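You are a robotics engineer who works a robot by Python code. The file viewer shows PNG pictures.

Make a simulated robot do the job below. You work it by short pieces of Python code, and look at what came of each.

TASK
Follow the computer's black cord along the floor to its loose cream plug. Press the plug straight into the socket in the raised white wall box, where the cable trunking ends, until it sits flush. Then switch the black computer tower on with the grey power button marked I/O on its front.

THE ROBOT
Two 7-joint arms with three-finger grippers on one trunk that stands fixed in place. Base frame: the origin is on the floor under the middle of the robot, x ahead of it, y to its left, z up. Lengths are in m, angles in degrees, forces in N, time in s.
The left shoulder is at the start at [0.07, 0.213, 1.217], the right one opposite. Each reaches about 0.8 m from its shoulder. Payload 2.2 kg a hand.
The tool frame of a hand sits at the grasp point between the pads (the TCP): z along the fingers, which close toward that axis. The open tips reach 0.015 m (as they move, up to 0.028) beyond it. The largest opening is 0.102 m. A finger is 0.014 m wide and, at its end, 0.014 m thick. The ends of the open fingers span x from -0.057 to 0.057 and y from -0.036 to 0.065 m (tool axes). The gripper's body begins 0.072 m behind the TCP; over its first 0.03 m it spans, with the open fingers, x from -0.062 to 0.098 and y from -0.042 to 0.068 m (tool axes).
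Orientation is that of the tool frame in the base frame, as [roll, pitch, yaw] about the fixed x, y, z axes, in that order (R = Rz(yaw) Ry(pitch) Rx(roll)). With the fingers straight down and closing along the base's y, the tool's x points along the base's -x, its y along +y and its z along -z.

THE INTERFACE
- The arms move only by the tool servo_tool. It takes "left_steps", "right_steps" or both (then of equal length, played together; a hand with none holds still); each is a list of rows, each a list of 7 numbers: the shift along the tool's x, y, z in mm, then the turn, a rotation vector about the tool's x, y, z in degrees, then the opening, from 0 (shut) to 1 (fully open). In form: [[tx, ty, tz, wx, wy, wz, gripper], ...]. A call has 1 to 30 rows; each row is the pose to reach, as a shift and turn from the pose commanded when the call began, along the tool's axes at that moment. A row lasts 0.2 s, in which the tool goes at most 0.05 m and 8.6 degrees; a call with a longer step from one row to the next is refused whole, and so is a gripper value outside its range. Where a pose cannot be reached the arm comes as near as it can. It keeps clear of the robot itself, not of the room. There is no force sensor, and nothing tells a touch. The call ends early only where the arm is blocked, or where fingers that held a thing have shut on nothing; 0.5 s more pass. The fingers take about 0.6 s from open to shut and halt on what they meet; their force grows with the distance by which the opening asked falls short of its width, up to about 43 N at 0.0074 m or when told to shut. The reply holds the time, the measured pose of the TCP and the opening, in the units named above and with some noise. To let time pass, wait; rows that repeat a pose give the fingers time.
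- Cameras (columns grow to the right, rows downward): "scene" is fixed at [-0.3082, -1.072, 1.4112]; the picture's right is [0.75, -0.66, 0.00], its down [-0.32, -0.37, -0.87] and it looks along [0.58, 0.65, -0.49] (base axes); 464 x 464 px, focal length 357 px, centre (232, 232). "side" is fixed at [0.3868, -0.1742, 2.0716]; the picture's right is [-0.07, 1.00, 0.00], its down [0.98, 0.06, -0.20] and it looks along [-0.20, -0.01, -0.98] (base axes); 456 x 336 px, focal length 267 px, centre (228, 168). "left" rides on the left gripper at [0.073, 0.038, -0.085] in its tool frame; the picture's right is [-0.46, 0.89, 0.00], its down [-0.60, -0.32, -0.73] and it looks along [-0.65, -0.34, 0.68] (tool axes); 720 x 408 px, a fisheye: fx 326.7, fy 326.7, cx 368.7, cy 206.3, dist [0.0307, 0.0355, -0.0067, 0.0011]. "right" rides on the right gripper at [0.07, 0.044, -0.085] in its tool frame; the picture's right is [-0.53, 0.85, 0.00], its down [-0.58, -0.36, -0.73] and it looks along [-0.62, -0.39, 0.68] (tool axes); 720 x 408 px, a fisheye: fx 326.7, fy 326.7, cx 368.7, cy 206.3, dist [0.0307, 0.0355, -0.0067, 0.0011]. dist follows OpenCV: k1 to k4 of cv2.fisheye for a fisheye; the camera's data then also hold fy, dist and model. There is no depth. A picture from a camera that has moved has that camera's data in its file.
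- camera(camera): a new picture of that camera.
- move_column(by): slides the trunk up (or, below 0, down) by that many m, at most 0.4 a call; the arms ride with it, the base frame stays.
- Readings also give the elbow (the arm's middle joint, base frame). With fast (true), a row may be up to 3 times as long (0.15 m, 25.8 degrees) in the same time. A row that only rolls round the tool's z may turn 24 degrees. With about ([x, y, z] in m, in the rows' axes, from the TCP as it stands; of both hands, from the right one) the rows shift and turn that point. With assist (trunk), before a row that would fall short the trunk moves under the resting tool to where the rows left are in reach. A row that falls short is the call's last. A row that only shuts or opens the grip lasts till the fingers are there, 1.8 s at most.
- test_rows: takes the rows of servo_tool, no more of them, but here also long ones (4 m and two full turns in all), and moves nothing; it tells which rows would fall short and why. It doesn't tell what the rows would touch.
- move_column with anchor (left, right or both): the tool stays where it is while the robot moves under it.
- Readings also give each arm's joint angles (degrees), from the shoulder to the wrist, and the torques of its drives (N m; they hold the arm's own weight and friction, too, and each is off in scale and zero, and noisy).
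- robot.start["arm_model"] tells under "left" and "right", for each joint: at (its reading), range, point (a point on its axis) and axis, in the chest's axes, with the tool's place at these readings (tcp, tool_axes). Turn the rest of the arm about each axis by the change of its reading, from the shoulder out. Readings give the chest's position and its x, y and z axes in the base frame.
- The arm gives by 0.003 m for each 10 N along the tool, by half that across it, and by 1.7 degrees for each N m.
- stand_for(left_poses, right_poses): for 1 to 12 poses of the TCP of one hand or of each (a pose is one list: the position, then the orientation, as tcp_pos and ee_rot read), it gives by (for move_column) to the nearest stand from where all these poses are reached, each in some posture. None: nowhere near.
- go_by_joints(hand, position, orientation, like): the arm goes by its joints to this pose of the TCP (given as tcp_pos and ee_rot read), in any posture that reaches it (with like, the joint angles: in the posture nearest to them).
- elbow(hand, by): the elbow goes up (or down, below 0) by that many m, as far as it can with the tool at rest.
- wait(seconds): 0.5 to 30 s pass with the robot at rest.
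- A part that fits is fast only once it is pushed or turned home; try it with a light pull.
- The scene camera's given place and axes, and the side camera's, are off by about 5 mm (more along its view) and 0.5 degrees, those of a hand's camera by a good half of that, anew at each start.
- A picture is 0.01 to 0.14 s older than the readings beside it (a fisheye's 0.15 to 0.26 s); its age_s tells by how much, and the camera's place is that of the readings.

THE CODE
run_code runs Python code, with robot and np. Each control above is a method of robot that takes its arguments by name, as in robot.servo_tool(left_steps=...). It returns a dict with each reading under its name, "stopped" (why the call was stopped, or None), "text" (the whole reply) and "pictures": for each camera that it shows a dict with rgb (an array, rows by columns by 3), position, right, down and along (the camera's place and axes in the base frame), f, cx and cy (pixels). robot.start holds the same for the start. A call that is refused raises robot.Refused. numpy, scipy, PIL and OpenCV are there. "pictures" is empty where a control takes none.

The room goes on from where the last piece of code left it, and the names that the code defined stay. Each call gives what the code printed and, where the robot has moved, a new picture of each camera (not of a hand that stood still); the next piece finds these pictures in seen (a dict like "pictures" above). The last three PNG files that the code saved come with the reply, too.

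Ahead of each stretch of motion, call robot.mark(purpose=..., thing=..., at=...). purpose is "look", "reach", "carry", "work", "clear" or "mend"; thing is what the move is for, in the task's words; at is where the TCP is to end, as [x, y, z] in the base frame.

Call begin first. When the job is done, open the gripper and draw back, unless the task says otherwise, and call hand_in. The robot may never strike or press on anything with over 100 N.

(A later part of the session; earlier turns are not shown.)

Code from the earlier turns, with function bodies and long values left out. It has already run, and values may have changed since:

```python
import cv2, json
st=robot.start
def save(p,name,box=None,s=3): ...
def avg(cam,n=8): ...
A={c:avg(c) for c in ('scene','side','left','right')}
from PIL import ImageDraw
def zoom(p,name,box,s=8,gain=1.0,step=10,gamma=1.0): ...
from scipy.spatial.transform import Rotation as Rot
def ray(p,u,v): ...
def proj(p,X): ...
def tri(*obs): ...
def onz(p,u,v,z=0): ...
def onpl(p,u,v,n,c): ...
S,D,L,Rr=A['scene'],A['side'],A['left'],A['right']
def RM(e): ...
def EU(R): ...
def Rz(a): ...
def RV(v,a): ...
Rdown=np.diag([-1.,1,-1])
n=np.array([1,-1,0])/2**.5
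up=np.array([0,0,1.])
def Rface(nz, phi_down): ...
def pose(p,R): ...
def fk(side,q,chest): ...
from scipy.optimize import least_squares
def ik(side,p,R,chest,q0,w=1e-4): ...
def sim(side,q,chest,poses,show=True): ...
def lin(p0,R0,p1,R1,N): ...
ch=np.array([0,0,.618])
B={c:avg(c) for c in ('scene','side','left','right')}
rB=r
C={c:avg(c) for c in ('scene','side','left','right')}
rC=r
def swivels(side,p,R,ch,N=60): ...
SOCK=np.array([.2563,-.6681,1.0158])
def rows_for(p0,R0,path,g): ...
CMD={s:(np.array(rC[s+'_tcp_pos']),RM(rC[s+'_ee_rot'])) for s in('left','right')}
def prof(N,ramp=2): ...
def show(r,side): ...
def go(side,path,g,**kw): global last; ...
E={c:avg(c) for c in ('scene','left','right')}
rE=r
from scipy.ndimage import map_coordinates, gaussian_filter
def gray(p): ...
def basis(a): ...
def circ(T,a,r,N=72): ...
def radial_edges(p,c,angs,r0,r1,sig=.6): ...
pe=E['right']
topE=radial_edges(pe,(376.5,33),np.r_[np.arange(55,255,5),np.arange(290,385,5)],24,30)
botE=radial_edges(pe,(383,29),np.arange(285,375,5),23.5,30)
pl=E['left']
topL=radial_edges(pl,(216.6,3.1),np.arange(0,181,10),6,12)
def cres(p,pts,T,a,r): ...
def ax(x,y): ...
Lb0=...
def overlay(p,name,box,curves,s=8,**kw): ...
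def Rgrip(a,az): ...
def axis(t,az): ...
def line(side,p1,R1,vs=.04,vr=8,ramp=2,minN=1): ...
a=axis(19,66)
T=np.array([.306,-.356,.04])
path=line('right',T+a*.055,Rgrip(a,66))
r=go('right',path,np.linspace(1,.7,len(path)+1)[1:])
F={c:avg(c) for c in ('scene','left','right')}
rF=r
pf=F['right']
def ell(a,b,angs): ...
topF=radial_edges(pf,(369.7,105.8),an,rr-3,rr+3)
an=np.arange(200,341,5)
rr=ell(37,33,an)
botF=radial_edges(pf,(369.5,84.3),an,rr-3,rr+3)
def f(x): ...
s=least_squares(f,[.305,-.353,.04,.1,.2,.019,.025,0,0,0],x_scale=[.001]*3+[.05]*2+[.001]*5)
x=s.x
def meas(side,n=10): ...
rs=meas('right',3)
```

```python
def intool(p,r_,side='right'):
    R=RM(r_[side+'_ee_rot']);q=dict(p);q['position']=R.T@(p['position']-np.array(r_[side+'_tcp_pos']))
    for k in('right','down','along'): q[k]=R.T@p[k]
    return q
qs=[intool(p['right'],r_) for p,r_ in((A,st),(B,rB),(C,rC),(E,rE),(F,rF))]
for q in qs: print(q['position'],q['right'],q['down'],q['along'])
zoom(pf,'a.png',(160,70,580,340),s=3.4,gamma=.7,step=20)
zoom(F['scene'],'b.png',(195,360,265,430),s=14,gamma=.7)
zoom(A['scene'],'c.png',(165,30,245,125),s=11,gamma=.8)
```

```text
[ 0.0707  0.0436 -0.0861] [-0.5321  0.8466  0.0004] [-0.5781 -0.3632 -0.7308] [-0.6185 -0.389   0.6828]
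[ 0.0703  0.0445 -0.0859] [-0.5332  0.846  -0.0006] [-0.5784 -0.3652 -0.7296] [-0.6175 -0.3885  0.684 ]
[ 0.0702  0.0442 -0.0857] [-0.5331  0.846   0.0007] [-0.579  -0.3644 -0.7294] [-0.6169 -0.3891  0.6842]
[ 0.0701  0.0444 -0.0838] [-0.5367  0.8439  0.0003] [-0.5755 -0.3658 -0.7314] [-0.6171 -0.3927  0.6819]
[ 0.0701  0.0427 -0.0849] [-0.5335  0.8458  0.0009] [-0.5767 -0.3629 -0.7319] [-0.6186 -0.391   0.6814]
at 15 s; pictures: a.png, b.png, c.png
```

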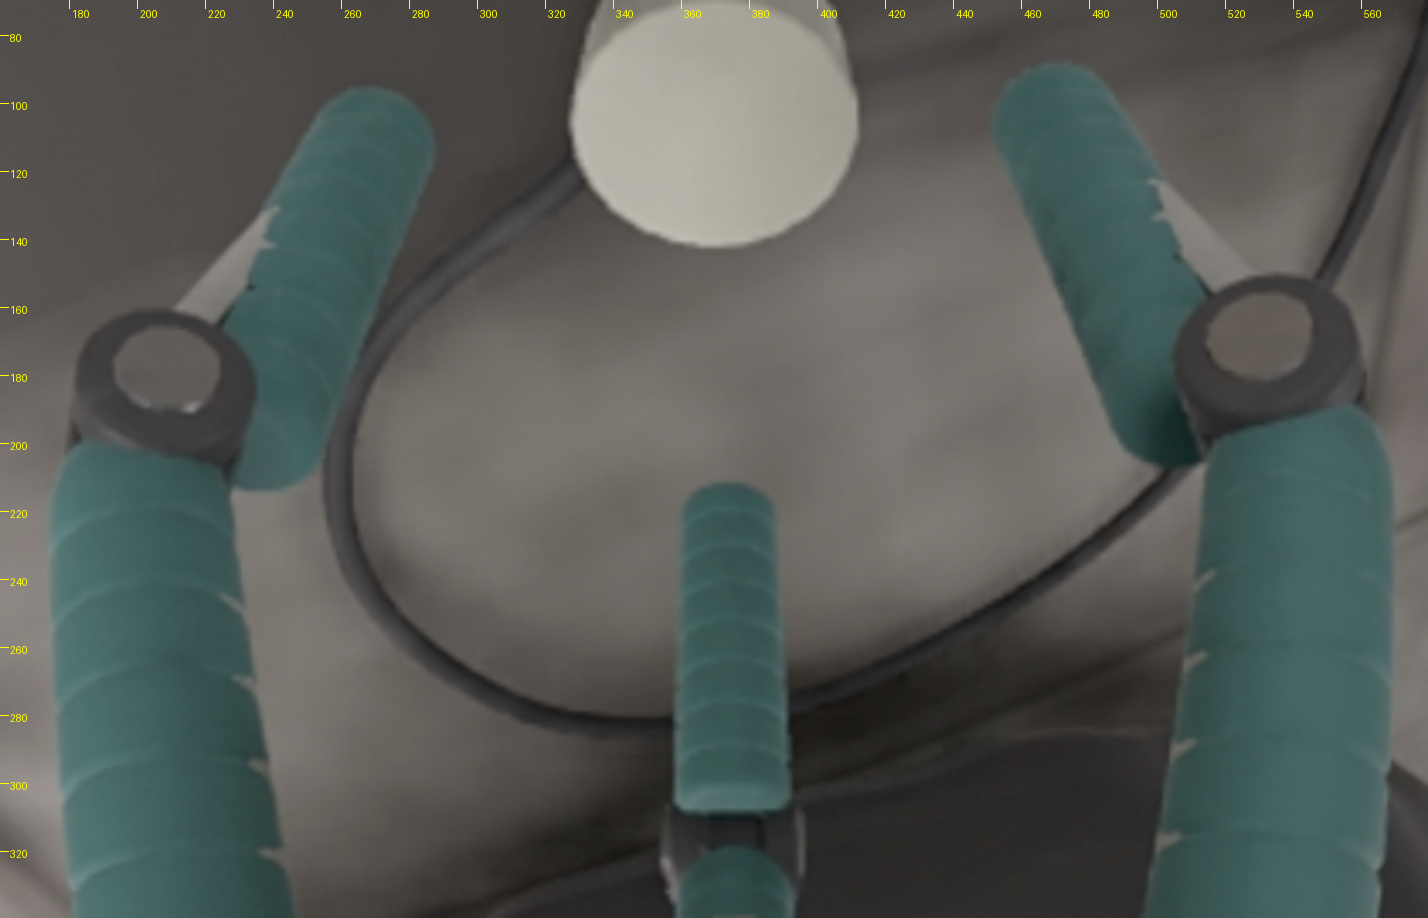

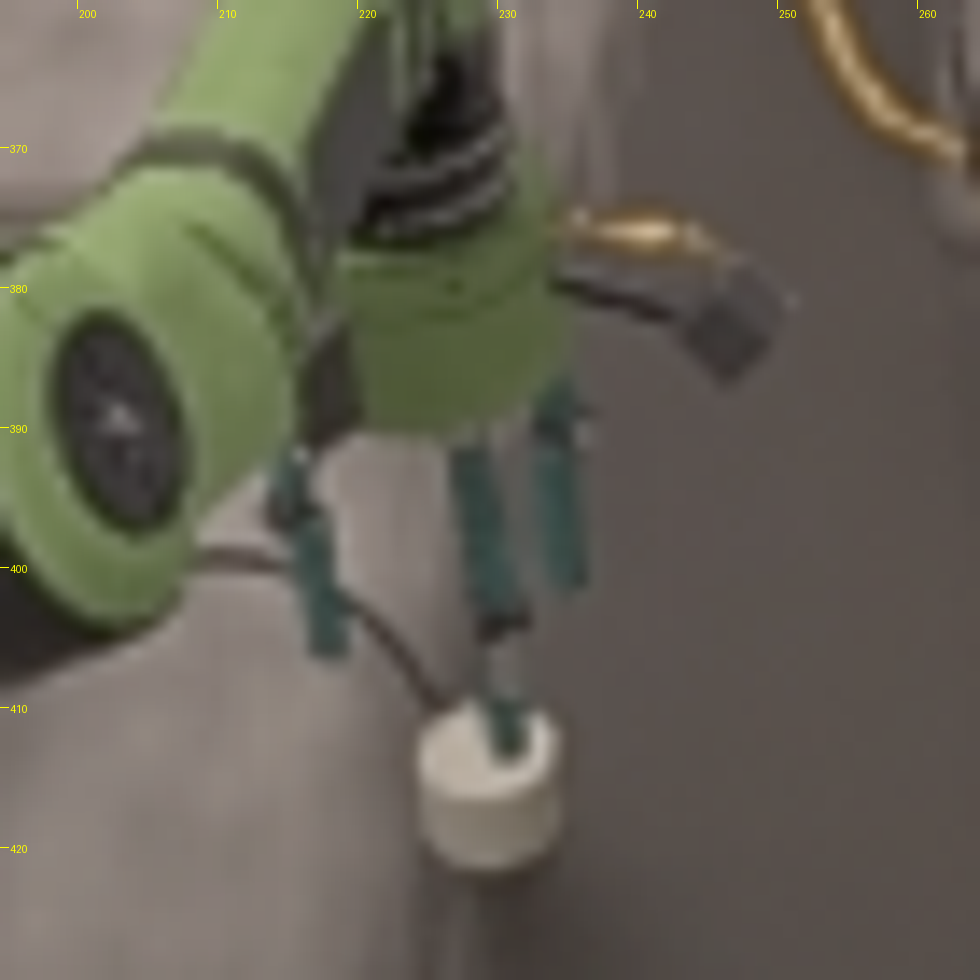

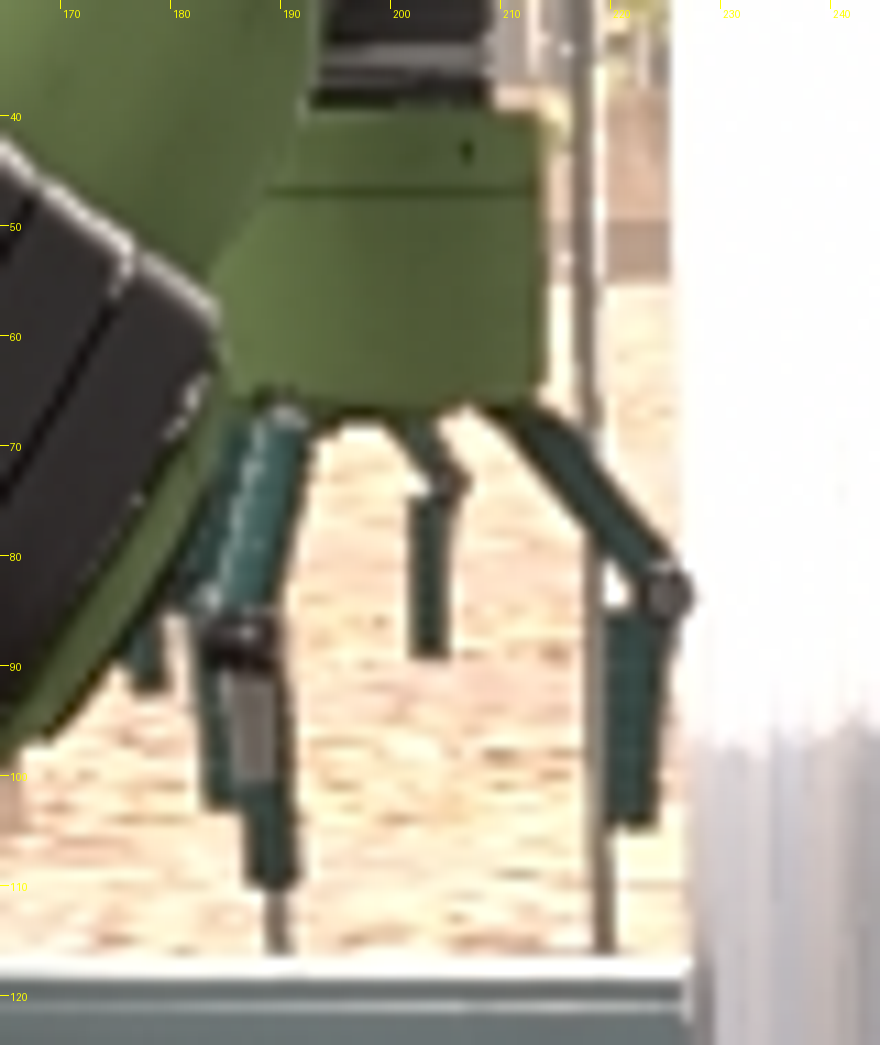

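```python
Q0=dict(qs[0]);Q0['position']=np.mean([q['position'] for q in qs],0)
Mq=Rot.from_matrix(np.mean([np.column_stack([q['right'],q['down'],q['along']]) for q in qs],0)).as_matrix()
Q0['right'],Q0['down'],Q0['along']=Mq.T
def tealpts(p,boxes):
    a=p['rgb'].astype(np.float32);t=a[...,1]-a[...,0]
    t=cv2.resize(cv2.GaussianBlur(t,(0,0),.7),None,fx=4,fy=4,interpolation=cv2.INTER_CUBIC)
    out=[]
    for b in boxes:
        sub=t[b[1]*4:b[3]*4,b[0]*4:b[2]*4];hi=np.median(sub[sub>14]);lo=np.median(sub[sub<8])
        cs,_=cv2.findContours((t>(hi+lo)/2).astype(np.uint8),cv2.RETR_LIST,cv2.CHAIN_APPROX_NONE)
        P=(np.vstack([c[:,0] for c in cs if len(c)>200])+.5)/4-.5
        out.append(P[(P[:,0]>b[0])&(P[:,0]<b[2])&(P[:,1]>b[1])&(P[:,1]<b[3])][::10])
    return out
fA=tealpts(A['right'],[(170,80,260,128),(490,75,570,118),(350,235,400,330)])
fF=tealpts(pf,[(230,85,300,127),(440,80,510,119),(350,205,400,300)])
PH=np.radians([330,90,210])
def adj(q,d):
    q=dict(q);Rm=Rot.from_rotvec(d[3:6]).as_matrix();q['position']=q['position']+d[:3]
    for k in('right','down','along'): q[k]=Rm@q[k]
    return q
def fres(q,dirs,ph,rad,zt,rf,rc):
    o=q['position'];s=np.linspace(.06,.2,561);X=o+dirs[:,None,:]*s[None,:,None]
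    dr=np.hypot(X[...,0]-rad*np.cos(ph),X[...,1]-rad*np.sin(ph))-(rf-rc);dz=X[...,2]-(zt-rc)
    sd=np.hypot(np.maximum(dr,0),np.maximum(dz,0))+np.minimum(np.maximum(dr,dz),0)-rc
    return sd.min(1)*1000
def dirs_of(q,P): return np.array([ray(q,*uv)[1] for uv in P])
dA=[dirs_of(Q0,P) for P in fA];dF=[dirs_of(Q0,P) for P in fF]
def ffing(x):
    q=adj(Q0,x[:6]);Rm=Rot.from_rotvec(x[3:6]).as_matrix();o=[]
    for k in range(3):
        o.append(fres(q,dA[k]@Rm.T,PH[k],x[6],x[7],x[10],x[11]));o.append(fres(q,dF[k]@Rm.T,PH[k],x[8],x[9],x[10],x[11]))
    return np.r_[np.concatenate(o)/.4,x[:3]/.003,x[3:6]/np.radians(.3),(x[6]-.0575)/.0005,(x[7]-.0155)/.0005]
x0=np.r_[np.zeros(6),.057,.015,.0416,.023,.007,.003]
s=least_squares(ffing,x0,x_scale=.001);xf=s.x
print(xf[:3]*1000,np.degrees(xf[3:6]),xf[6:]*1000,np.std(s.fun)*.4)
overlay(pf,'a.png',(220,70,520,310),[(P,'red') for P in fF],s=4,gamma=.7,step=20)
```

```text
[-2.8134 -2.574   3.7699] [-0.136   0.0068 -0.0034] [57.564  15.3945 42.3994 24.8142  6.7139  3.6979] 0.16479083973585995
at 15 s; pictures: a.png
```

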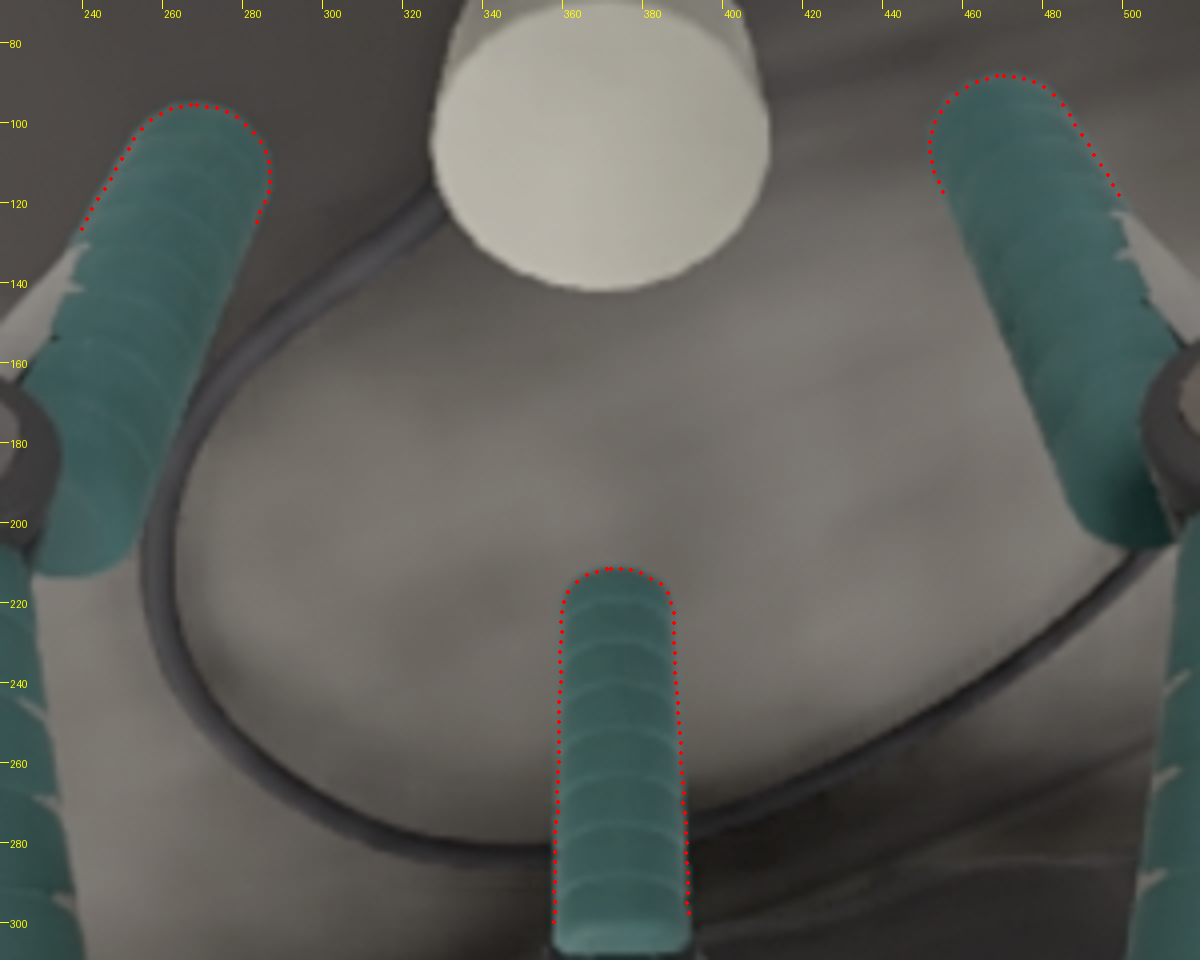

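```python
QC=adj(Q0,xf[:6])
def toolpose(p,Q=None):
    Q=Q or Q0
    Mc=Rot.from_matrix(np.column_stack([p['right'],p['down'],p['along']])).as_matrix()
    R=Mc@np.column_stack([Q['right'],Q['down'],Q['along']]).T
    return p['position']-R@Q['position'],R
def cal(p,r_=None,side='right',Q=None,Qc=None):
    P,R=toolpose(p,Q);Qc=Qc or QC
    if r_ is not None:
        P=(P+np.array(r_[side+'_tcp_pos']))/2;R=Rot.from_matrix((R+RM(r_[side+'_ee_rot']))/2).as_matrix()
    q=dict(p);q['position']=P+R@Qc['position']
    for k in('right','down','along'): q[k]=R@Qc[k]
    q['P']=P;q['R']=R
    return q
for use in (0,1):
    pe=cal(E['right'],rE if use else None);pf=cal(F['right'],rF if use else None)
    s=least_squares(f,[.305,-.353,.04,.1,.2,.019,.025,0,0,0],x_scale=[.001]*3+[.05]*2+[.001]*5);x=s.x
    print(x,np.std(s.fun),'tilt',np.degrees(np.arctan(np.hypot(x[3],x[4]))),'az',np.degrees(np.arctan2(x[4],x[3])))
    T=x[:3]+x[7:10];a=ax(x[3],x[4]);print(' in tool',pf['R'].T@(T-pf['P'])*1000,pf['R'].T@a, 'P',pf['P'],pe['P'])
print(CMD['right'][0])
```

```text
[ 0.3067 -0.3564  0.0427  0.1362  0.3225  0.0193  0.0213 -0.001   0.0008 -0.0001] 0.4266979639741788 tilt 19.291825694773117 az 67.10790436839623
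 in tool [ 3.2351  1.6162 50.9842] [-0.0087 -0.0067 -0.9999] P [ 0.3102 -0.3378  0.0903] [ 0.2968 -0.3516  0.1873]
[ 0.3063 -0.3563  0.0419  0.1364  0.3229  0.0195  0.0215 -0.0012  0.0002  0.    ] 0.4238121603332898 tilt 19.314319589717996 az 67.10071292526435
 in tool [ 2.7506  1.3127 51.9888] [-0.0081 -0.0063 -0.9999] P [ 0.3101 -0.3384  0.0907] [ 0.2968 -0.3515  0.1879]
[ 0.3133 -0.3396  0.092 ]
at 15 s; pictures: none, as the robot has not moved
```

```python
def rel(side,t,w=(0,0,0)):
    p,R=CMD[side];return p+R@np.array(t)/1000,R@Rot.from_rotvec(w,degrees=True).as_matrix()
p1,R1=rel('right',[3,1.5,41],[-.37,.48,-1])
path=line('right',p1,R1,vs=.014)
r=go('right',path,np.linspace(.7,.5,len(path)+1)[1:])
G={c:avg(c) for c in ('right',)};rG=r
pg_=cal(G['right'],rG);print(' in tool',pg_['R'].T@(T-pg_['P'])*1000)
overlay(pg_,'a.png',(270,60,470,240),[(circ(T,a,.0193),'blue'),(circ(T-a*.0213,a,.0193),'cyan')],s=6,gamma=.7)
```

```text
t 16.3 stopped None {'tcp_pos': [0.3079, -0.3527, 0.0511], 'ee_rot': [160.7, 0.0, -22.6], 'width': 0.0489, 'joint angles': [4.9, 41.4, -40.7, 88.3, -154.5, 83.1, 56.2], 'joint torques': [5.87, 6.26, 3.87, 3.14, -0.43, 0.3, -0.04], 'elbow': [0.1132, -0.3994, 0.3819], "joints allow a turn about the tool's z of": [120.0, -250.0]} [0.0001, -0.0003, 0.6176]
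 err mm [-2.1177  1.652  -2.6256] deg [0.1139 0.0875 0.2979]
 in tool [-0.9266  0.4284 10.3335]
at 16 s; pictures: scene, right, side, a.png
```

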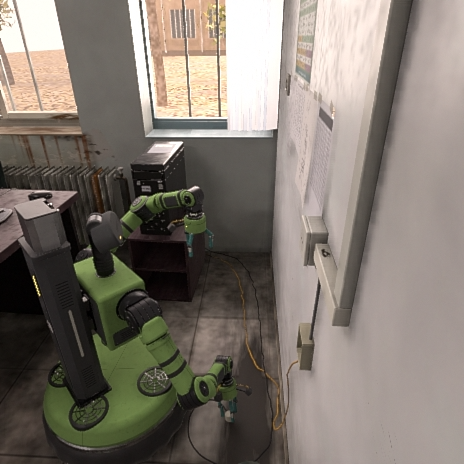

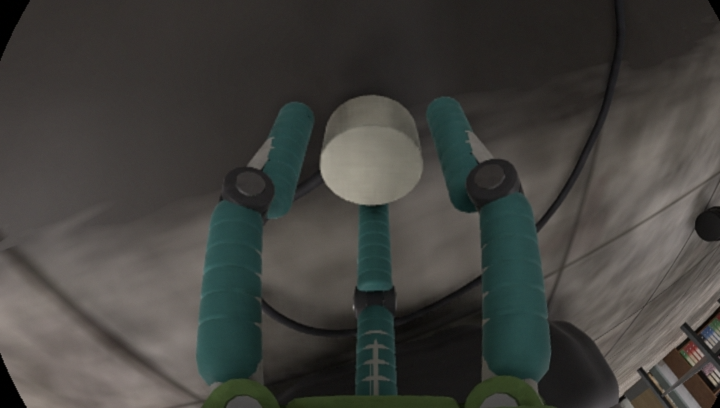

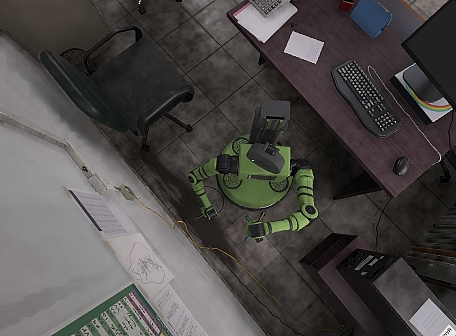

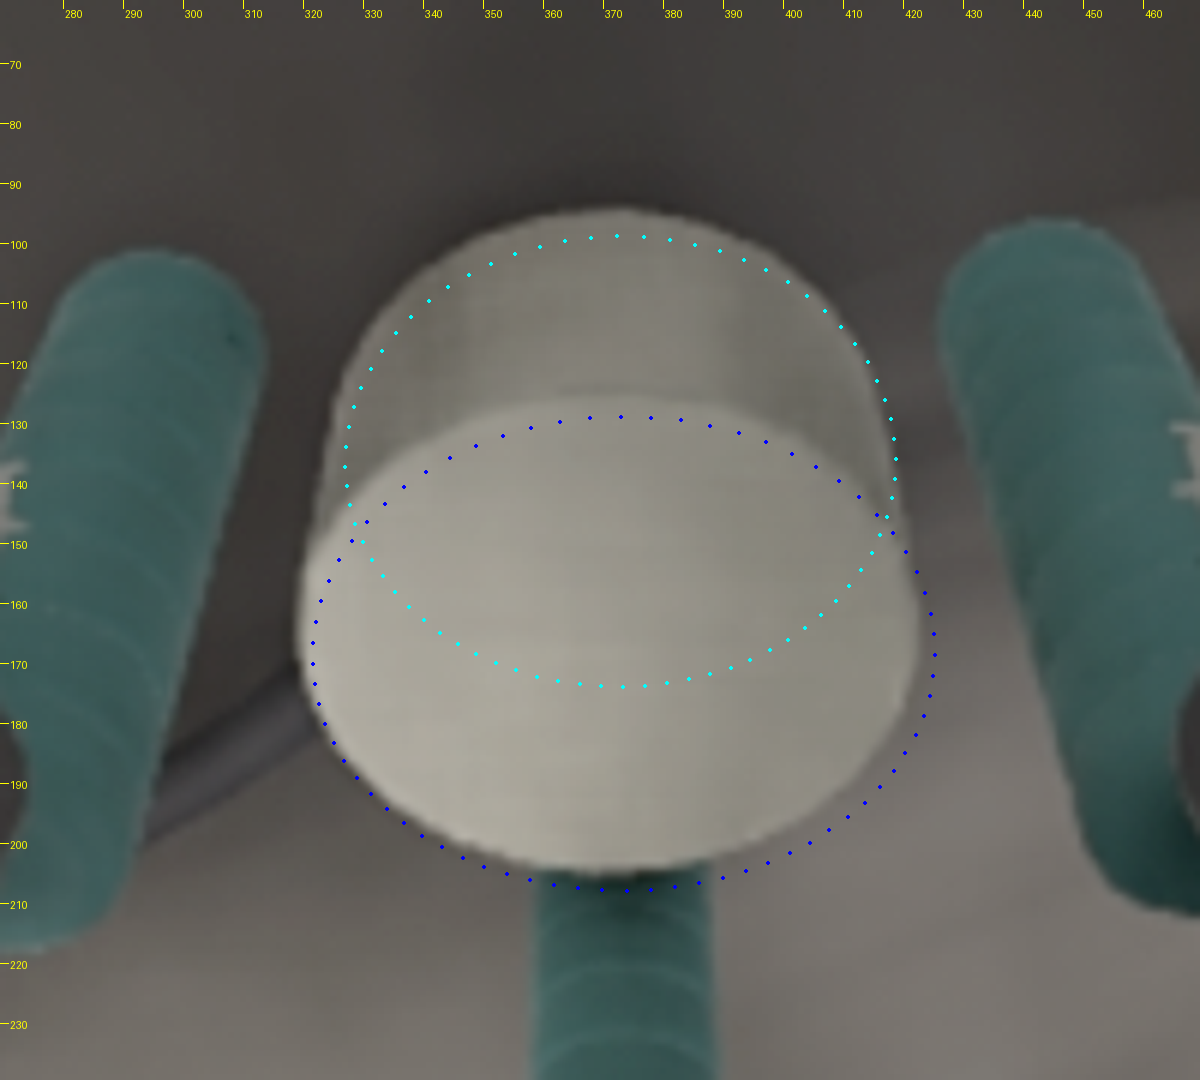

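```python
r=go('right',[CMD['right']]*2,[.38,0])
H={c:avg(c) for c in ('right',)};rH=r
def toolcam(p):
    q=dict(QC);q['rgb']=p['rgb'];return q
def edge_along(p,pts,nrm,w=5,sig=.6,sign=-1,ch=0):
    g=gaussian_filter(p['rgb'][...,ch].astype(float),sig);out=[];st_=[]
    for c,d in zip(pts,nrm):
        rr=np.arange(-w,w,.1);v=map_coordinates(g,[c[1]+rr*d[1],c[0]+rr*d[0]],order=3,mode='nearest',prefilter=False)
        gr=np.gradient(v);gr=np.abs(gr) if sign==0 else gr*sign;k=np.argmax(gr);out.append(c+rr[k]*d);st_.append(gr[k]*10)
    return np.array(out),np.array(st_)
def fitplug(p,x0=(0,0,.011,0,0,.0215),r=.0193,name='a.png',sign=-1):
    q=toolcam(p);x=np.array(x0,float)
    for w in (6,3):
        T=x[:3];a=ax(x[3],x[4]);obs=[]
        for k,Tc in enumerate((T,T+a*x[5])):
            uv=proj(q,circ(Tc,a,r,90));tg=np.roll(uv,-1,0)-np.roll(uv,1,0);nr=np.c_[tg[:,1],-tg[:,0]];nr/=np.linalg.norm(nr,axis=1)[:,None]
            nr*=np.sign(((uv-uv.mean(0))*nr).sum(1))[:,None]
            m=(nr[:,1]<-.45) if k else ((nr[:,1]>0)|(nr[:,1]<-.7))
            obs.append(edge_along(q,uv[m],nr[m],w,sign=sign)[0])
        g=lambda x:np.r_[cres(q,obs[0],x[:3],ax(x[3],x[4]),r),cres(q,obs[1],x[:3]+ax(x[3],x[4])*x[5],ax(x[3],x[4]),r)]
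        s=least_squares(g,x,x_scale=[.001]*3+[.05]*2+[.001],loss='soft_l1',f_scale=.4);x=s.x
    print('back',x[:3]*1000,'tilt',np.degrees(x[3:5]),'L',x[5]*1000,'front',(x[:3]+ax(x[3],x[4])*x[5])*1000,'rms',np.std(s.fun))
    if name: overlay(q,name,(290,60,460,225),[(obs[0],'red'),(obs[1],'red'),(circ(x[:3],ax(x[3],x[4]),r),'blue'),(circ(x[:3]+ax(x[3],x[4])*x[5],ax(x[3],x[4]),r),'cyan')],s=6,gamma=.7)
    return x
xG=fitplug(G['right'],name=None);xH=fitplug(H['right'])
```

```text
t 17.3 stopped None {'tcp_pos': [0.3078, -0.3527, 0.0511], 'ee_rot': [160.6, -0.1, -22.6], 'width': 0.0359, 'joint angles': [4.9, 41.4, -40.7, 88.3, -154.6, 83.1, 56.2], 'joint torques': [5.9, 6.64, 3.72, 3.6, -0.29, 0.34, 0.0], 'elbow': [0.1132, -0.3994, 0.3819], "joints allow a turn about the tool's z of": [120.0, -250.0]} [0.0001, -0.0003, 0.6176]
 err mm [-2.2177  1.652  -2.6256] deg [-0.017   0.0339  0.2977]
back [-0.223  -0.1323 12.1127] tilt [-0.32   -0.3729] L 22.705079110139007 front [-0.3498 -0.2801 34.817 ] rms 0.2685655085695612
back [ 0.3954  0.3366 11.6877] tilt [-0.3709  0.1114] L 23.257494933416197 front [ 0.2449  0.3818 34.9447] rms 0.9607890820870126
at 17 s; pictures: scene, right, side, a.png
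```

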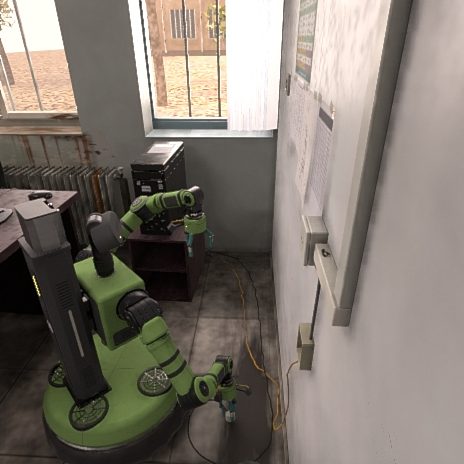

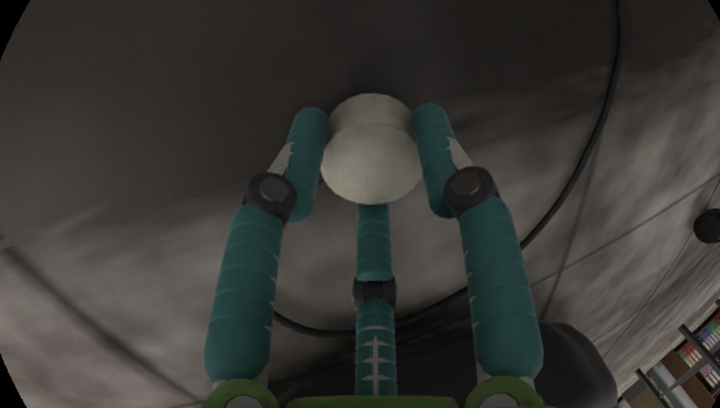

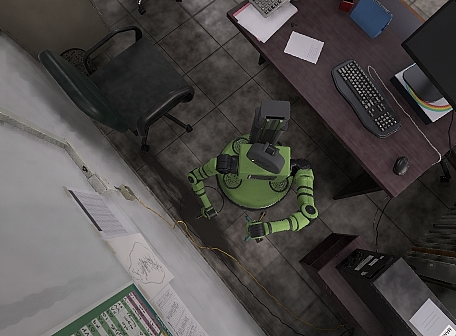

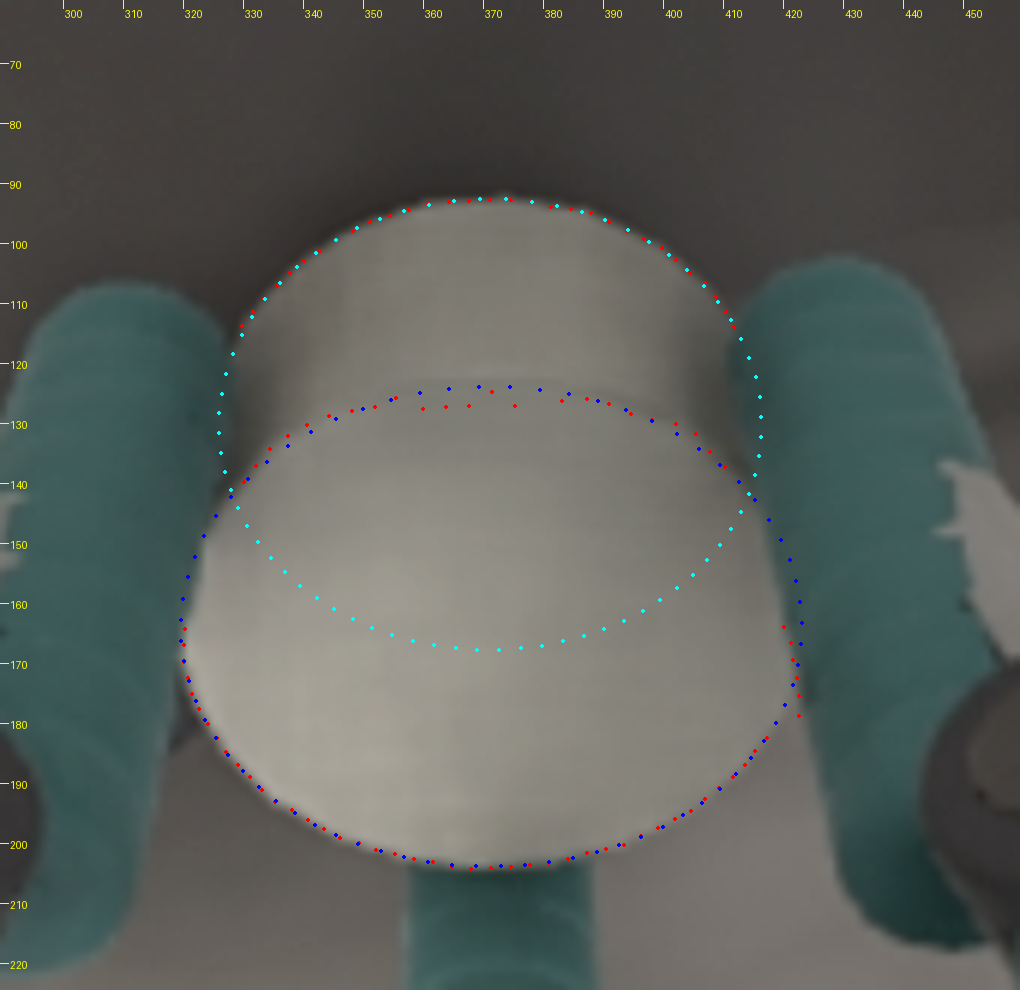

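```python
pS,RS=CMD['right'];Rs=Rface(n,270);pre=SOCK-n*.10
rv=Rot.from_matrix(Rs@RS.T).as_rotvec();print(np.degrees(rv),np.degrees(np.linalg.norm(rv)))
def carry(s):
    c1=np.array([.34,-.37,.35]);c2=np.array([.37,-.48,.7])
    p=(1-s)**3*pS+3*s*(1-s)**2*c1+3*s*s*(1-s)*c2+s**3*pre
    k=np.clip(s,0,1)**1.6
    return p,Rot.from_rotvec(rv*k).as_matrix()@RS
ss=np.linspace(0,1,21)[1:];path=[carry(s) for s in ss]
o=sim('right',np.array(rH['right_joint angles']),ch,path)
for s,(p,R),(q,e) in zip(ss,path,o):
    w=p-R[:,2]*.2135;tip=p+R[:,2]*.055
    print(round(s,2),p.round(2),'wr',round(np.linalg.norm(w-[.07,-.213,.617]),2),'wall',round(.70-tip@n,2),q.round(0),round(e,3),fk('right',q,ch)[2][3].round(2),proj(E['left'],tip).round(0))
print(robot.test_rows(right_steps=rows_for(pS,RS,path+[(SOCK-n*.02,Rs)],0))['text'])
```

```text
[-73.0779 -14.156   58.6118] 94.74238684125908
0.05 [ 0.31 -0.36  0.1 ] wr 0.42 wall 0.22 [   5.   46.  -38.   98. -152.   90.   57.] 0.0 [ 0.11 -0.42  0.4 ] [214.  12.]
0.1 [ 0.32 -0.36  0.14] wr 0.39 wall 0.21 [   6.   50.  -36.  106. -149.   97.   58.] 0.0 [ 0.11 -0.43  0.41] [205.  21.]
0.15 [ 0.32 -0.37  0.19] wr 0.37 wall 0.2 [   7.   54.  -34.  114. -146.  103.   59.] 0.0 [ 0.12 -0.45  0.43] [194.  32.]
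0.2 [ 0.33 -0.37  0.24] wr 0.34 wall 0.19 [   9.   57.  -32.  120. -143.  110.   58.] 0.0 [ 0.12 -0.46  0.45] [182.  44.]
0.25 [ 0.33 -0.38  0.28] wr 0.32 wall 0.18 [  14.   62.  -32.  126. -138.  115.   59.] 0.0 [ 0.13 -0.47  0.47] [168.  59.]
0.3 [ 0.33 -0.39  0.33] wr 0.3 wall 0.17 [  29.   71.  -44.  130. -129.  115.   63.] 0.0 [ 0.15 -0.49  0.52] [153.  76.]
0.35 [ 0.33 -0.4   0.38] wr 0.28 wall 0.16 [  54.   77.  -64.  134. -121.  115.   65.] 0.0 [ 0.15 -0.5   0.57] [135.  95.]
0.4 [ 0.33 -0.41  0.43] wr 0.27 wall 0.15 [  94.   80.  -98.  137. -115.  115.   63.] 0.0 [ 0.15 -0.51  0.62] [115. 117.]
0.45 [ 0.33 -0.42  0.48] wr 0.26 wall 0.14 [ 137.   79. -134.  139. -109.  115.   59.] 0.0 [ 0.14 -0.51  0.66] [ 93. 141.]
0.5 [ 0.33 -0.44  0.53] wr 0.26 wall 0.13 [ 157.   75. -147.  138. -105.  115.   54.] 0.031 [ 0.13 -0.5   0.7 ] [ 69. 168.]
0.55 [ 0.32 -0.45  0.58] wr 0.26 wall 0.12 [ 164.   69. -147.  135. -103.  115.   47.] 0.096 [ 0.13 -0.49  0.73] [ 44. 199.]
0.6 [ 0.32 -0.47  0.63] wr 0.26 wall 0.11 [ 170.   66. -147.  131. -102.  115.   38.] 0.15 [ 0.12 -0.48  0.75] [ 17. 231.]
0.65 [ 0.31 -0.48  0.68] wr 0.27 wall 0.1 [ 170.   65. -146.  126. -109.  115.   29.] 0.222 [ 0.12 -0.48  0.76] [-11. 266.]
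0.7 [ 0.3  -0.5   0.72] wr 0.29 wall 0.09 [ 170.   78. -132.  119. -126.  115.   -1.] 0.277 [ 0.1 -0.5  0.7] [-39. 302.]
0.75 [ 0.29 -0.51  0.77] wr 0.31 wall 0.09 [ 170.   90. -115.  122. -137.  115.  -26.] 0.247 [ 0.09 -0.51  0.64] [-68. 339.]
0.8 [ 0.27 -0.53  0.82] wr 0.33 wall 0.08 [ 170.   89. -105.  120. -138.  115.  -38.] 0.19 [ 0.08 -0.51  0.65] [-98. 376.]
0.85 [ 0.25 -0.55  0.87] wr 0.36 wall 0.08 [ 170.   85.  -96.  115. -138.  115.  -49.] 0.123 [ 0.08 -0.51  0.67] [-128.  413.]
0.9 [ 0.23 -0.56  0.92] wr 0.39 wall 0.08 [ 170.   81.  -88.  108. -138.  115.  -60.] 0.051 [ 0.08 -0.51  0.69] [-159.  449.]
0.95 [ 0.21 -0.58  0.97] wr 0.42 wall 0.09 [ 170.   76.  -79.   99. -139.  113.  -73.] 0.0 [ 0.08 -0.5   0.72] [-190.  483.]
1.0 [ 0.19 -0.6   1.02] wr 0.46 wall 0.09 [ 170.   71.  -70.   86. -140.  108.  -87.] 0.0 [ 0.08 -0.49  0.74] [-223.  517.]
right hand would fall short: row 10, 11, 12, 13, 14, 15, 16, 17, 18, 19, 20, 21 (row 10: joint 3, 6 at its end (1 is at the shoulder); short by 0.022 m and 2.0 degrees; another posture of the arm reaches the last pose; with assist the robot looks for a place from which the rows are in reach)
at 17 s; pictures: scene, side
```

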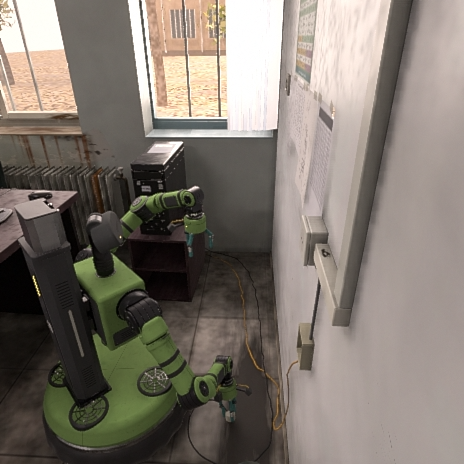

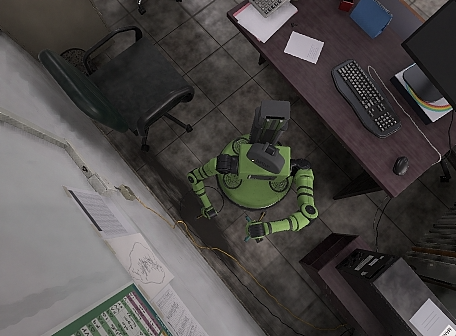

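```python
def bez(P,s):
    P=[np.array(p,float) for p in P]
    while len(P)>1: P=[(1-s)*a+s*b for a,b in zip(P[:-1],P[1:])]
    return P[0]
def split(R):
    z=R[:,2];v=np.cross(-up,z);an=np.arctan2(np.linalg.norm(v),-z[2]);v=v/np.linalg.norm(v)*an
    Y=Rot.from_rotvec(-v).as_matrix()@R@Rdown.T;return v,np.degrees(np.arctan2(Y[1,0],Y[0,0]))%360
v0,y0=split(RS);v1,y1=split(Rs);print(np.degrees(v0),y0,np.degrees(v1),y1)
def tv(t,az): return np.radians(t)*np.cross(-up,[np.cos(np.radians(az)),np.sin(np.radians(az)),0])
w0=pS-RS[:,2]*.2135;w1=pre-n*.2135
def carry(s):
    R=Rot.from_rotvec(bez([v0,tv(25,25),tv(65,5),v1],s)).as_matrix()@Rz(y0+(y1-y0)*s)@Rdown
    w=bez([w0,[.30,-.36,.50],[.19,-.50,.72],w1],s)
    return w+R[:,2]*.2135,R
ss=np.linspace(0,1,21)[1:];path=[carry(s) for s in ss]
o=sim('right',np.array(rH['right_joint angles']),ch,path)
for s,(p,R),(q,e) in zip(ss,path,o):
    w=p-R[:,2]*.2135;tip=p+R[:,2]*.055;cam=p+R@[.12,.07,-.1]
    print(round(s,2),p.round(2),'wr',round(np.linalg.norm(w-[.07,-.213,.617]),2),'wall',round(.70-tip@n,2),round(.7-cam@n,2),q.round(0),round(e,3),fk('right',q,ch)[2][3].round(2),proj(E['left'],tip).round(0))
print(robot.test_rows(right_steps=rows_for(pS,RS,path+[(SOCK-n*.02,Rs)],0))['text'])
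```

```text
[-17.8914   7.4266   0.    ] 157.08091397377967 [-63.6396 -63.6396   0.    ] 225.0
0.05 [ 0.32 -0.35  0.08] wr 0.43 wall 0.22 0.1 [   3.   47.  -38.   97. -150.   82.   54.] 0.0 [ 0.1  -0.42  0.4 ] [222.  11.]
0.1 [ 0.33 -0.35  0.12] wr 0.4 wall 0.21 0.1 [   1.   53.  -35.  105. -146.   79.   53.] 0.0 [ 0.1  -0.44  0.42] [222.  19.]
0.15 [ 0.34 -0.35  0.15] wr 0.37 wall 0.2 0.09 [  -2.   59.  -31.  113. -143.   75.   52.] 0.0 [ 0.09 -0.46  0.45] [221.  29.]
0.2 [ 0.35 -0.36  0.19] wr 0.34 wall 0.19 0.09 [  -5.   67.  -27.  119. -139.   70.   51.] 0.0 [ 0.08 -0.48  0.48] [217.  41.]
0.25 [ 0.36 -0.36  0.23] wr 0.32 wall 0.18 0.08 [  -9.   76.  -23.  125. -136.   63.   53.] 0.0 [ 0.08 -0.5   0.53] [211.  54.]
0.3 [ 0.36 -0.37  0.27] wr 0.3 wall 0.16 0.08 [ -10.   92.  -26.  129. -134.   50.   60.] 0.0 [ 0.1  -0.52  0.61] [203.  70.]
0.35 [ 0.37 -0.38  0.32] wr 0.28 wall 0.15 0.08 [  -3.  105.  -34.  133. -136.   39.   65.] 0.0 [ 0.1  -0.51  0.68] [192.  87.]
0.4 [ 0.37 -0.4   0.36] wr 0.27 wall 0.14 0.08 [   5.  116.  -41.  136. -138.   30.   67.] 0.0 [ 0.08 -0.49  0.73] [178. 107.]
0.45 [ 0.37 -0.41  0.41] wr 0.26 wall 0.12 0.08 [  12.  125.  -46.  138. -139.   23.   67.] 0.0 [ 0.06 -0.47  0.77] [162. 129.]
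0.5 [ 0.37 -0.43  0.45] wr 0.26 wall 0.11 0.09 [  17.  134.  -49.  139. -139.   16.   65.] 0.0 [ 0.03 -0.44  0.81] [142. 153.]
0.55 [ 0.36 -0.45  0.5 ] wr 0.26 wall 0.1 0.09 [  21.  144.  -51.  139. -140.    8.   63.] 0.0 [ 0.01 -0.41  0.84] [119. 180.]
0.6 [ 0.35 -0.47  0.55] wr 0.27 wall 0.09 0.1 [ 32. 147. -52. 137. -94.  10.  13.] 0.001 [-0.04 -0.4   0.83] [ 93. 209.]
0.65 [ 0.34 -0.49  0.6 ] wr 0.28 wall 0.08 0.12 [ 45. 147. -51. 135. -79.  21.  -8.] 0.0 [-0.09 -0.4   0.8 ] [ 64. 240.]
0.7 [ 0.33 -0.51  0.65] wr 0.29 wall 0.07 0.13 [ 54. 147. -47. 131. -75.  29. -18.] 0.0 [-0.11 -0.4   0.78] [ 33. 273.]
0.75 [ 0.32 -0.53  0.71] wr 0.32 wall 0.06 0.15 [ 59. 147. -43. 126. -73.  37. -26.] 0.0 [-0.13 -0.39  0.76] [ -1. 308.]
0.8 [ 0.3  -0.54  0.76] wr 0.34 wall 0.06 0.17 [ 62. 147. -37. 120. -73.  43. -33.] 0.0 [-0.13 -0.39  0.75] [-38. 344.]
0.85 [ 0.28 -0.56  0.82] wr 0.37 wall 0.06 0.18 [ 62. 147. -31. 114. -74.  47. -41.] 0.0 [-0.14 -0.39  0.75] [-78. 383.]
0.9 [ 0.25 -0.58  0.88] wr 0.4 wall 0.06 0.2 [ 61. 147. -25. 106. -75.  51. -49.] 0.0 [-0.13 -0.39  0.76] [-122.  424.]
0.95 [ 0.22 -0.59  0.95] wr 0.43 wall 0.07 0.23 [ 58. 147. -18.  97. -78.  54. -58.] 0.0 [-0.13 -0.38  0.77] [-170.  468.]
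1.0 [ 0.19 -0.6   1.02] wr 0.46 wall 0.09 0.25 [ 54. 147. -10.  86. -81.  56. -68.] 0.0 [-0.12 -0.38  0.79] [-223.  517.]
every row is in reach
at 17 s; pictures: scene, side
```

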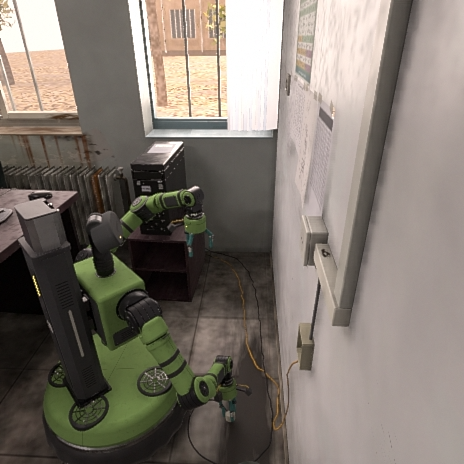

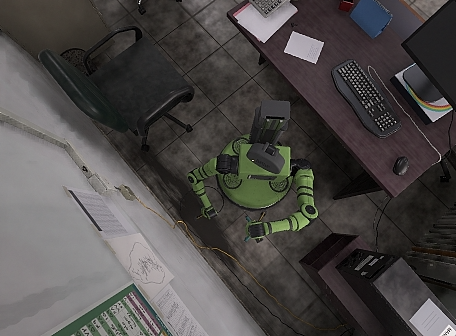

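```python
pre=SOCK-n*.11;w1=pre-n*.2135
def carry(s):
    R=Rot.from_rotvec(bez([v0,tv(20,45),tv(50,30),v1],s)).as_matrix()@Rz(y0+(y1-y0)*s)@Rdown
    w=bez([w0,[.31,-.35,.50],[.19,-.51,.80],w1],s)
    return w+R[:,2]*.2135,R
ss=np.linspace(0,1,21)[1:];path=[carry(s) for s in ss]
o=sim('right',np.array(rH['right_joint angles']),ch,path)
for s,(p,R),(q,e) in zip(ss,path,o):
    w=p-R[:,2]*.2135;tip=p+R[:,2]*.055;cam=p+R@[.12,.07,-.1]
    print(round(s,2),p.round(2),'wr',round(np.linalg.norm(w-[.07,-.213,.617]),2),'wall',round(.70-tip@n,2),round(.7-cam@n,2),q.round(0),round(e,3),fk('right',q,ch)[2][3].round(2),proj(E['left'],tip).round(0))
print(robot.test_rows(right_steps=rows_for(pS,RS,path+[(SOCK-n*.02,Rs)],0))['text'])
```

```text
0.05 [ 0.32 -0.35  0.09] wr 0.43 wall 0.22 0.1 [   3.   47.  -38.   97. -149.   83.   54.] 0.0 [ 0.1  -0.42  0.4 ] [222.   9.]
0.1 [ 0.32 -0.34  0.12] wr 0.4 wall 0.22 0.1 [   1.   52.  -34.  105. -144.   81.   52.] 0.0 [ 0.1  -0.44  0.42] [222.  14.]
0.15 [ 0.33 -0.34  0.16] wr 0.37 wall 0.22 0.1 [  -1.   59.  -31.  113. -138.   78.   50.] 0.0 [ 0.09 -0.46  0.45] [220.  20.]
0.2 [ 0.33 -0.34  0.2 ] wr 0.34 wall 0.22 0.1 [  -5.   66.  -26.  120. -132.   74.   49.] 0.0 [ 0.09 -0.48  0.48] [216.  28.]
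0.25 [ 0.34 -0.34  0.24] wr 0.32 wall 0.21 0.09 [  -9.   76.  -21.  126. -126.   67.   49.] 0.0 [ 0.08 -0.5   0.53] [210.  38.]
0.3 [ 0.34 -0.35  0.28] wr 0.3 wall 0.21 0.09 [  -8.   93.  -25.  131. -119.   52.   52.] 0.0 [ 0.1  -0.52  0.62] [201.  50.]
0.35 [ 0.34 -0.36  0.32] wr 0.28 wall 0.2 0.09 [  -1.  108.  -33.  135. -114.   39.   51.] 0.0 [ 0.09 -0.51  0.69] [189.  64.]
0.4 [ 0.34 -0.37  0.37] wr 0.27 wall 0.19 0.09 [   7.  119.  -39.  137. -106.   29.   44.] 0.0 [ 0.08 -0.48  0.75] [174.  81.]
0.45 [ 0.34 -0.38  0.41] wr 0.26 wall 0.18 0.09 [ 16. 128. -44. 139. -92.  24.  27.] 0.0 [ 0.04 -0.46  0.79] [156. 100.]
0.5 [ 0.34 -0.4   0.46] wr 0.26 wall 0.17 0.09 [ 29. 132. -48. 139. -78.  29.  10.] 0.0 [-0.   -0.45  0.79] [135. 123.]
0.55 [ 0.33 -0.42  0.51] wr 0.27 wall 0.15 0.1 [ 40. 136. -49. 137. -69.  35.  -3.] 0.0 [-0.05 -0.44  0.78] [110. 149.]
0.6 [ 0.32 -0.43  0.55] wr 0.28 wall 0.14 0.11 [ 48. 139. -48. 135. -64.  41. -12.] 0.0 [-0.08 -0.43  0.77] [ 83. 179.]
0.65 [ 0.32 -0.46  0.6 ] wr 0.29 wall 0.13 0.12 [ 54. 141. -45. 131. -61.  47. -20.] 0.0 [-0.1  -0.42  0.77] [ 54. 211.]
0.7 [ 0.31 -0.48  0.65] wr 0.31 wall 0.11 0.13 [ 57. 143. -41. 126. -59.  51. -26.] 0.0 [-0.11 -0.41  0.76] [ 22. 246.]
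0.75 [ 0.29 -0.5   0.7 ] wr 0.34 wall 0.1 0.14 [ 59. 145. -36. 121. -59.  55. -33.] 0.0 [-0.12 -0.4   0.76] [-12. 283.]
0.8 [ 0.28 -0.53  0.75] wr 0.36 wall 0.09 0.16 [ 60. 146. -32. 115. -61.  57. -40.] 0.0 [-0.13 -0.39  0.76] [-47. 323.]
0.85 [ 0.26 -0.55  0.81] wr 0.38 wall 0.08 0.18 [ 60. 147. -27. 109. -64.  59. -46.] 0.0 [-0.13 -0.39  0.76] [-86. 365.]
0.9 [ 0.24 -0.57  0.88] wr 0.41 wall 0.08 0.2 [ 59. 147. -21. 102. -69.  60. -53.] 0.0 [-0.13 -0.39  0.77] [-128.  410.]
0.95 [ 0.21 -0.58  0.94] wr 0.44 wall 0.08 0.23 [ 57. 147. -15.  95. -75.  60. -60.] 0.0 [-0.12 -0.38  0.78] [-175.  460.]
1.0 [ 0.18 -0.59  1.02] wr 0.46 wall 0.1 0.26 [ 55. 147.  -9.  87. -81.  58. -68.] 0.0 [-0.12 -0.38  0.78] [-231.  516.]
every row is in reach
at 17 s; pictures: scene, side
```

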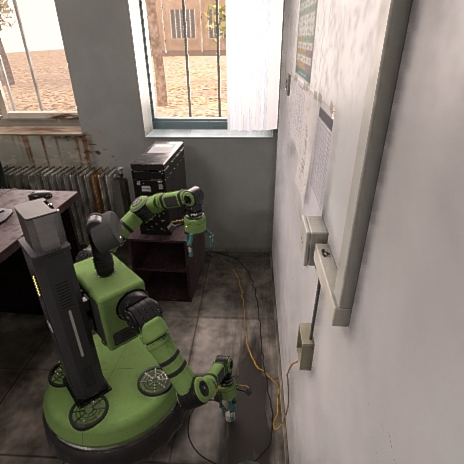

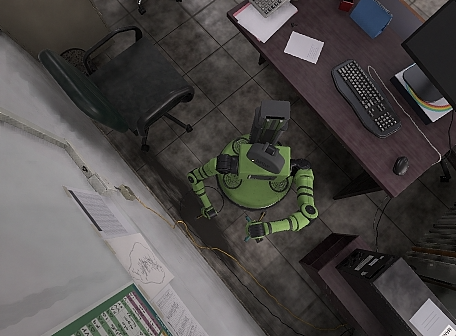

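```python
carry0=carry
def carry(s):
    p,R=carry0(s);k=np.clip((s-.6)/.4,0,1);return p-n*.02*np.sin(np.pi*k**1.5),R
robot.mark(purpose='carry',thing='cream plug',at=[float(v) for v in SOCK-n*.06])
path=[carry(.65*s) for s in prof(20,3)]
r=go('right',path,0)
I={c:avg(c,12) for c in ('scene','left','right')};rI=r
P,R=toolpose(I['right'])
for c,nm,w in(('left','a.png',35),('scene','b.png',25)):
    uv=proj(I[c],P+R[:,2]*.035).astype(int)
    zoom(I[c],nm,(uv[0]-w,uv[1]-w,uv[0]+w,uv[1]+w),s=500//w,gamma=.8)
xI=fitplug(I['right'],name='c.png',sign=0)
```

```text
t 21.8 stopped None {'tcp_pos': [0.3149, -0.454, 0.5992], 'ee_rot': [159.9, -35.1, 27.6], 'width': 0.0359, 'joint angles': [63.9, 134.8, -45.9, 131.2, -67.7, 56.4, -14.1], 'joint torques': [-0.62, 5.1, 6.77, -3.9, -0.2, -1.0, 0.02], 'elbow': [-0.0991, -0.439, 0.7222], "joints allow a turn about the tool's z of": [200.0, -160.0]} [0.0005, 0.0005, 0.6173]
 err mm [ 0.0873 -0.1002 -1.3112] deg [0.3924 0.0936 0.0942]
back [ 0.5196  0.6644 11.7628] tilt [-0.5439 -0.9184] L 23.087700139485474 front [ 0.3005  0.2944 34.8465] rms 0.6275601583343748
at 22 s; pictures: scene, right, side, a.png, b.png, c.png
```

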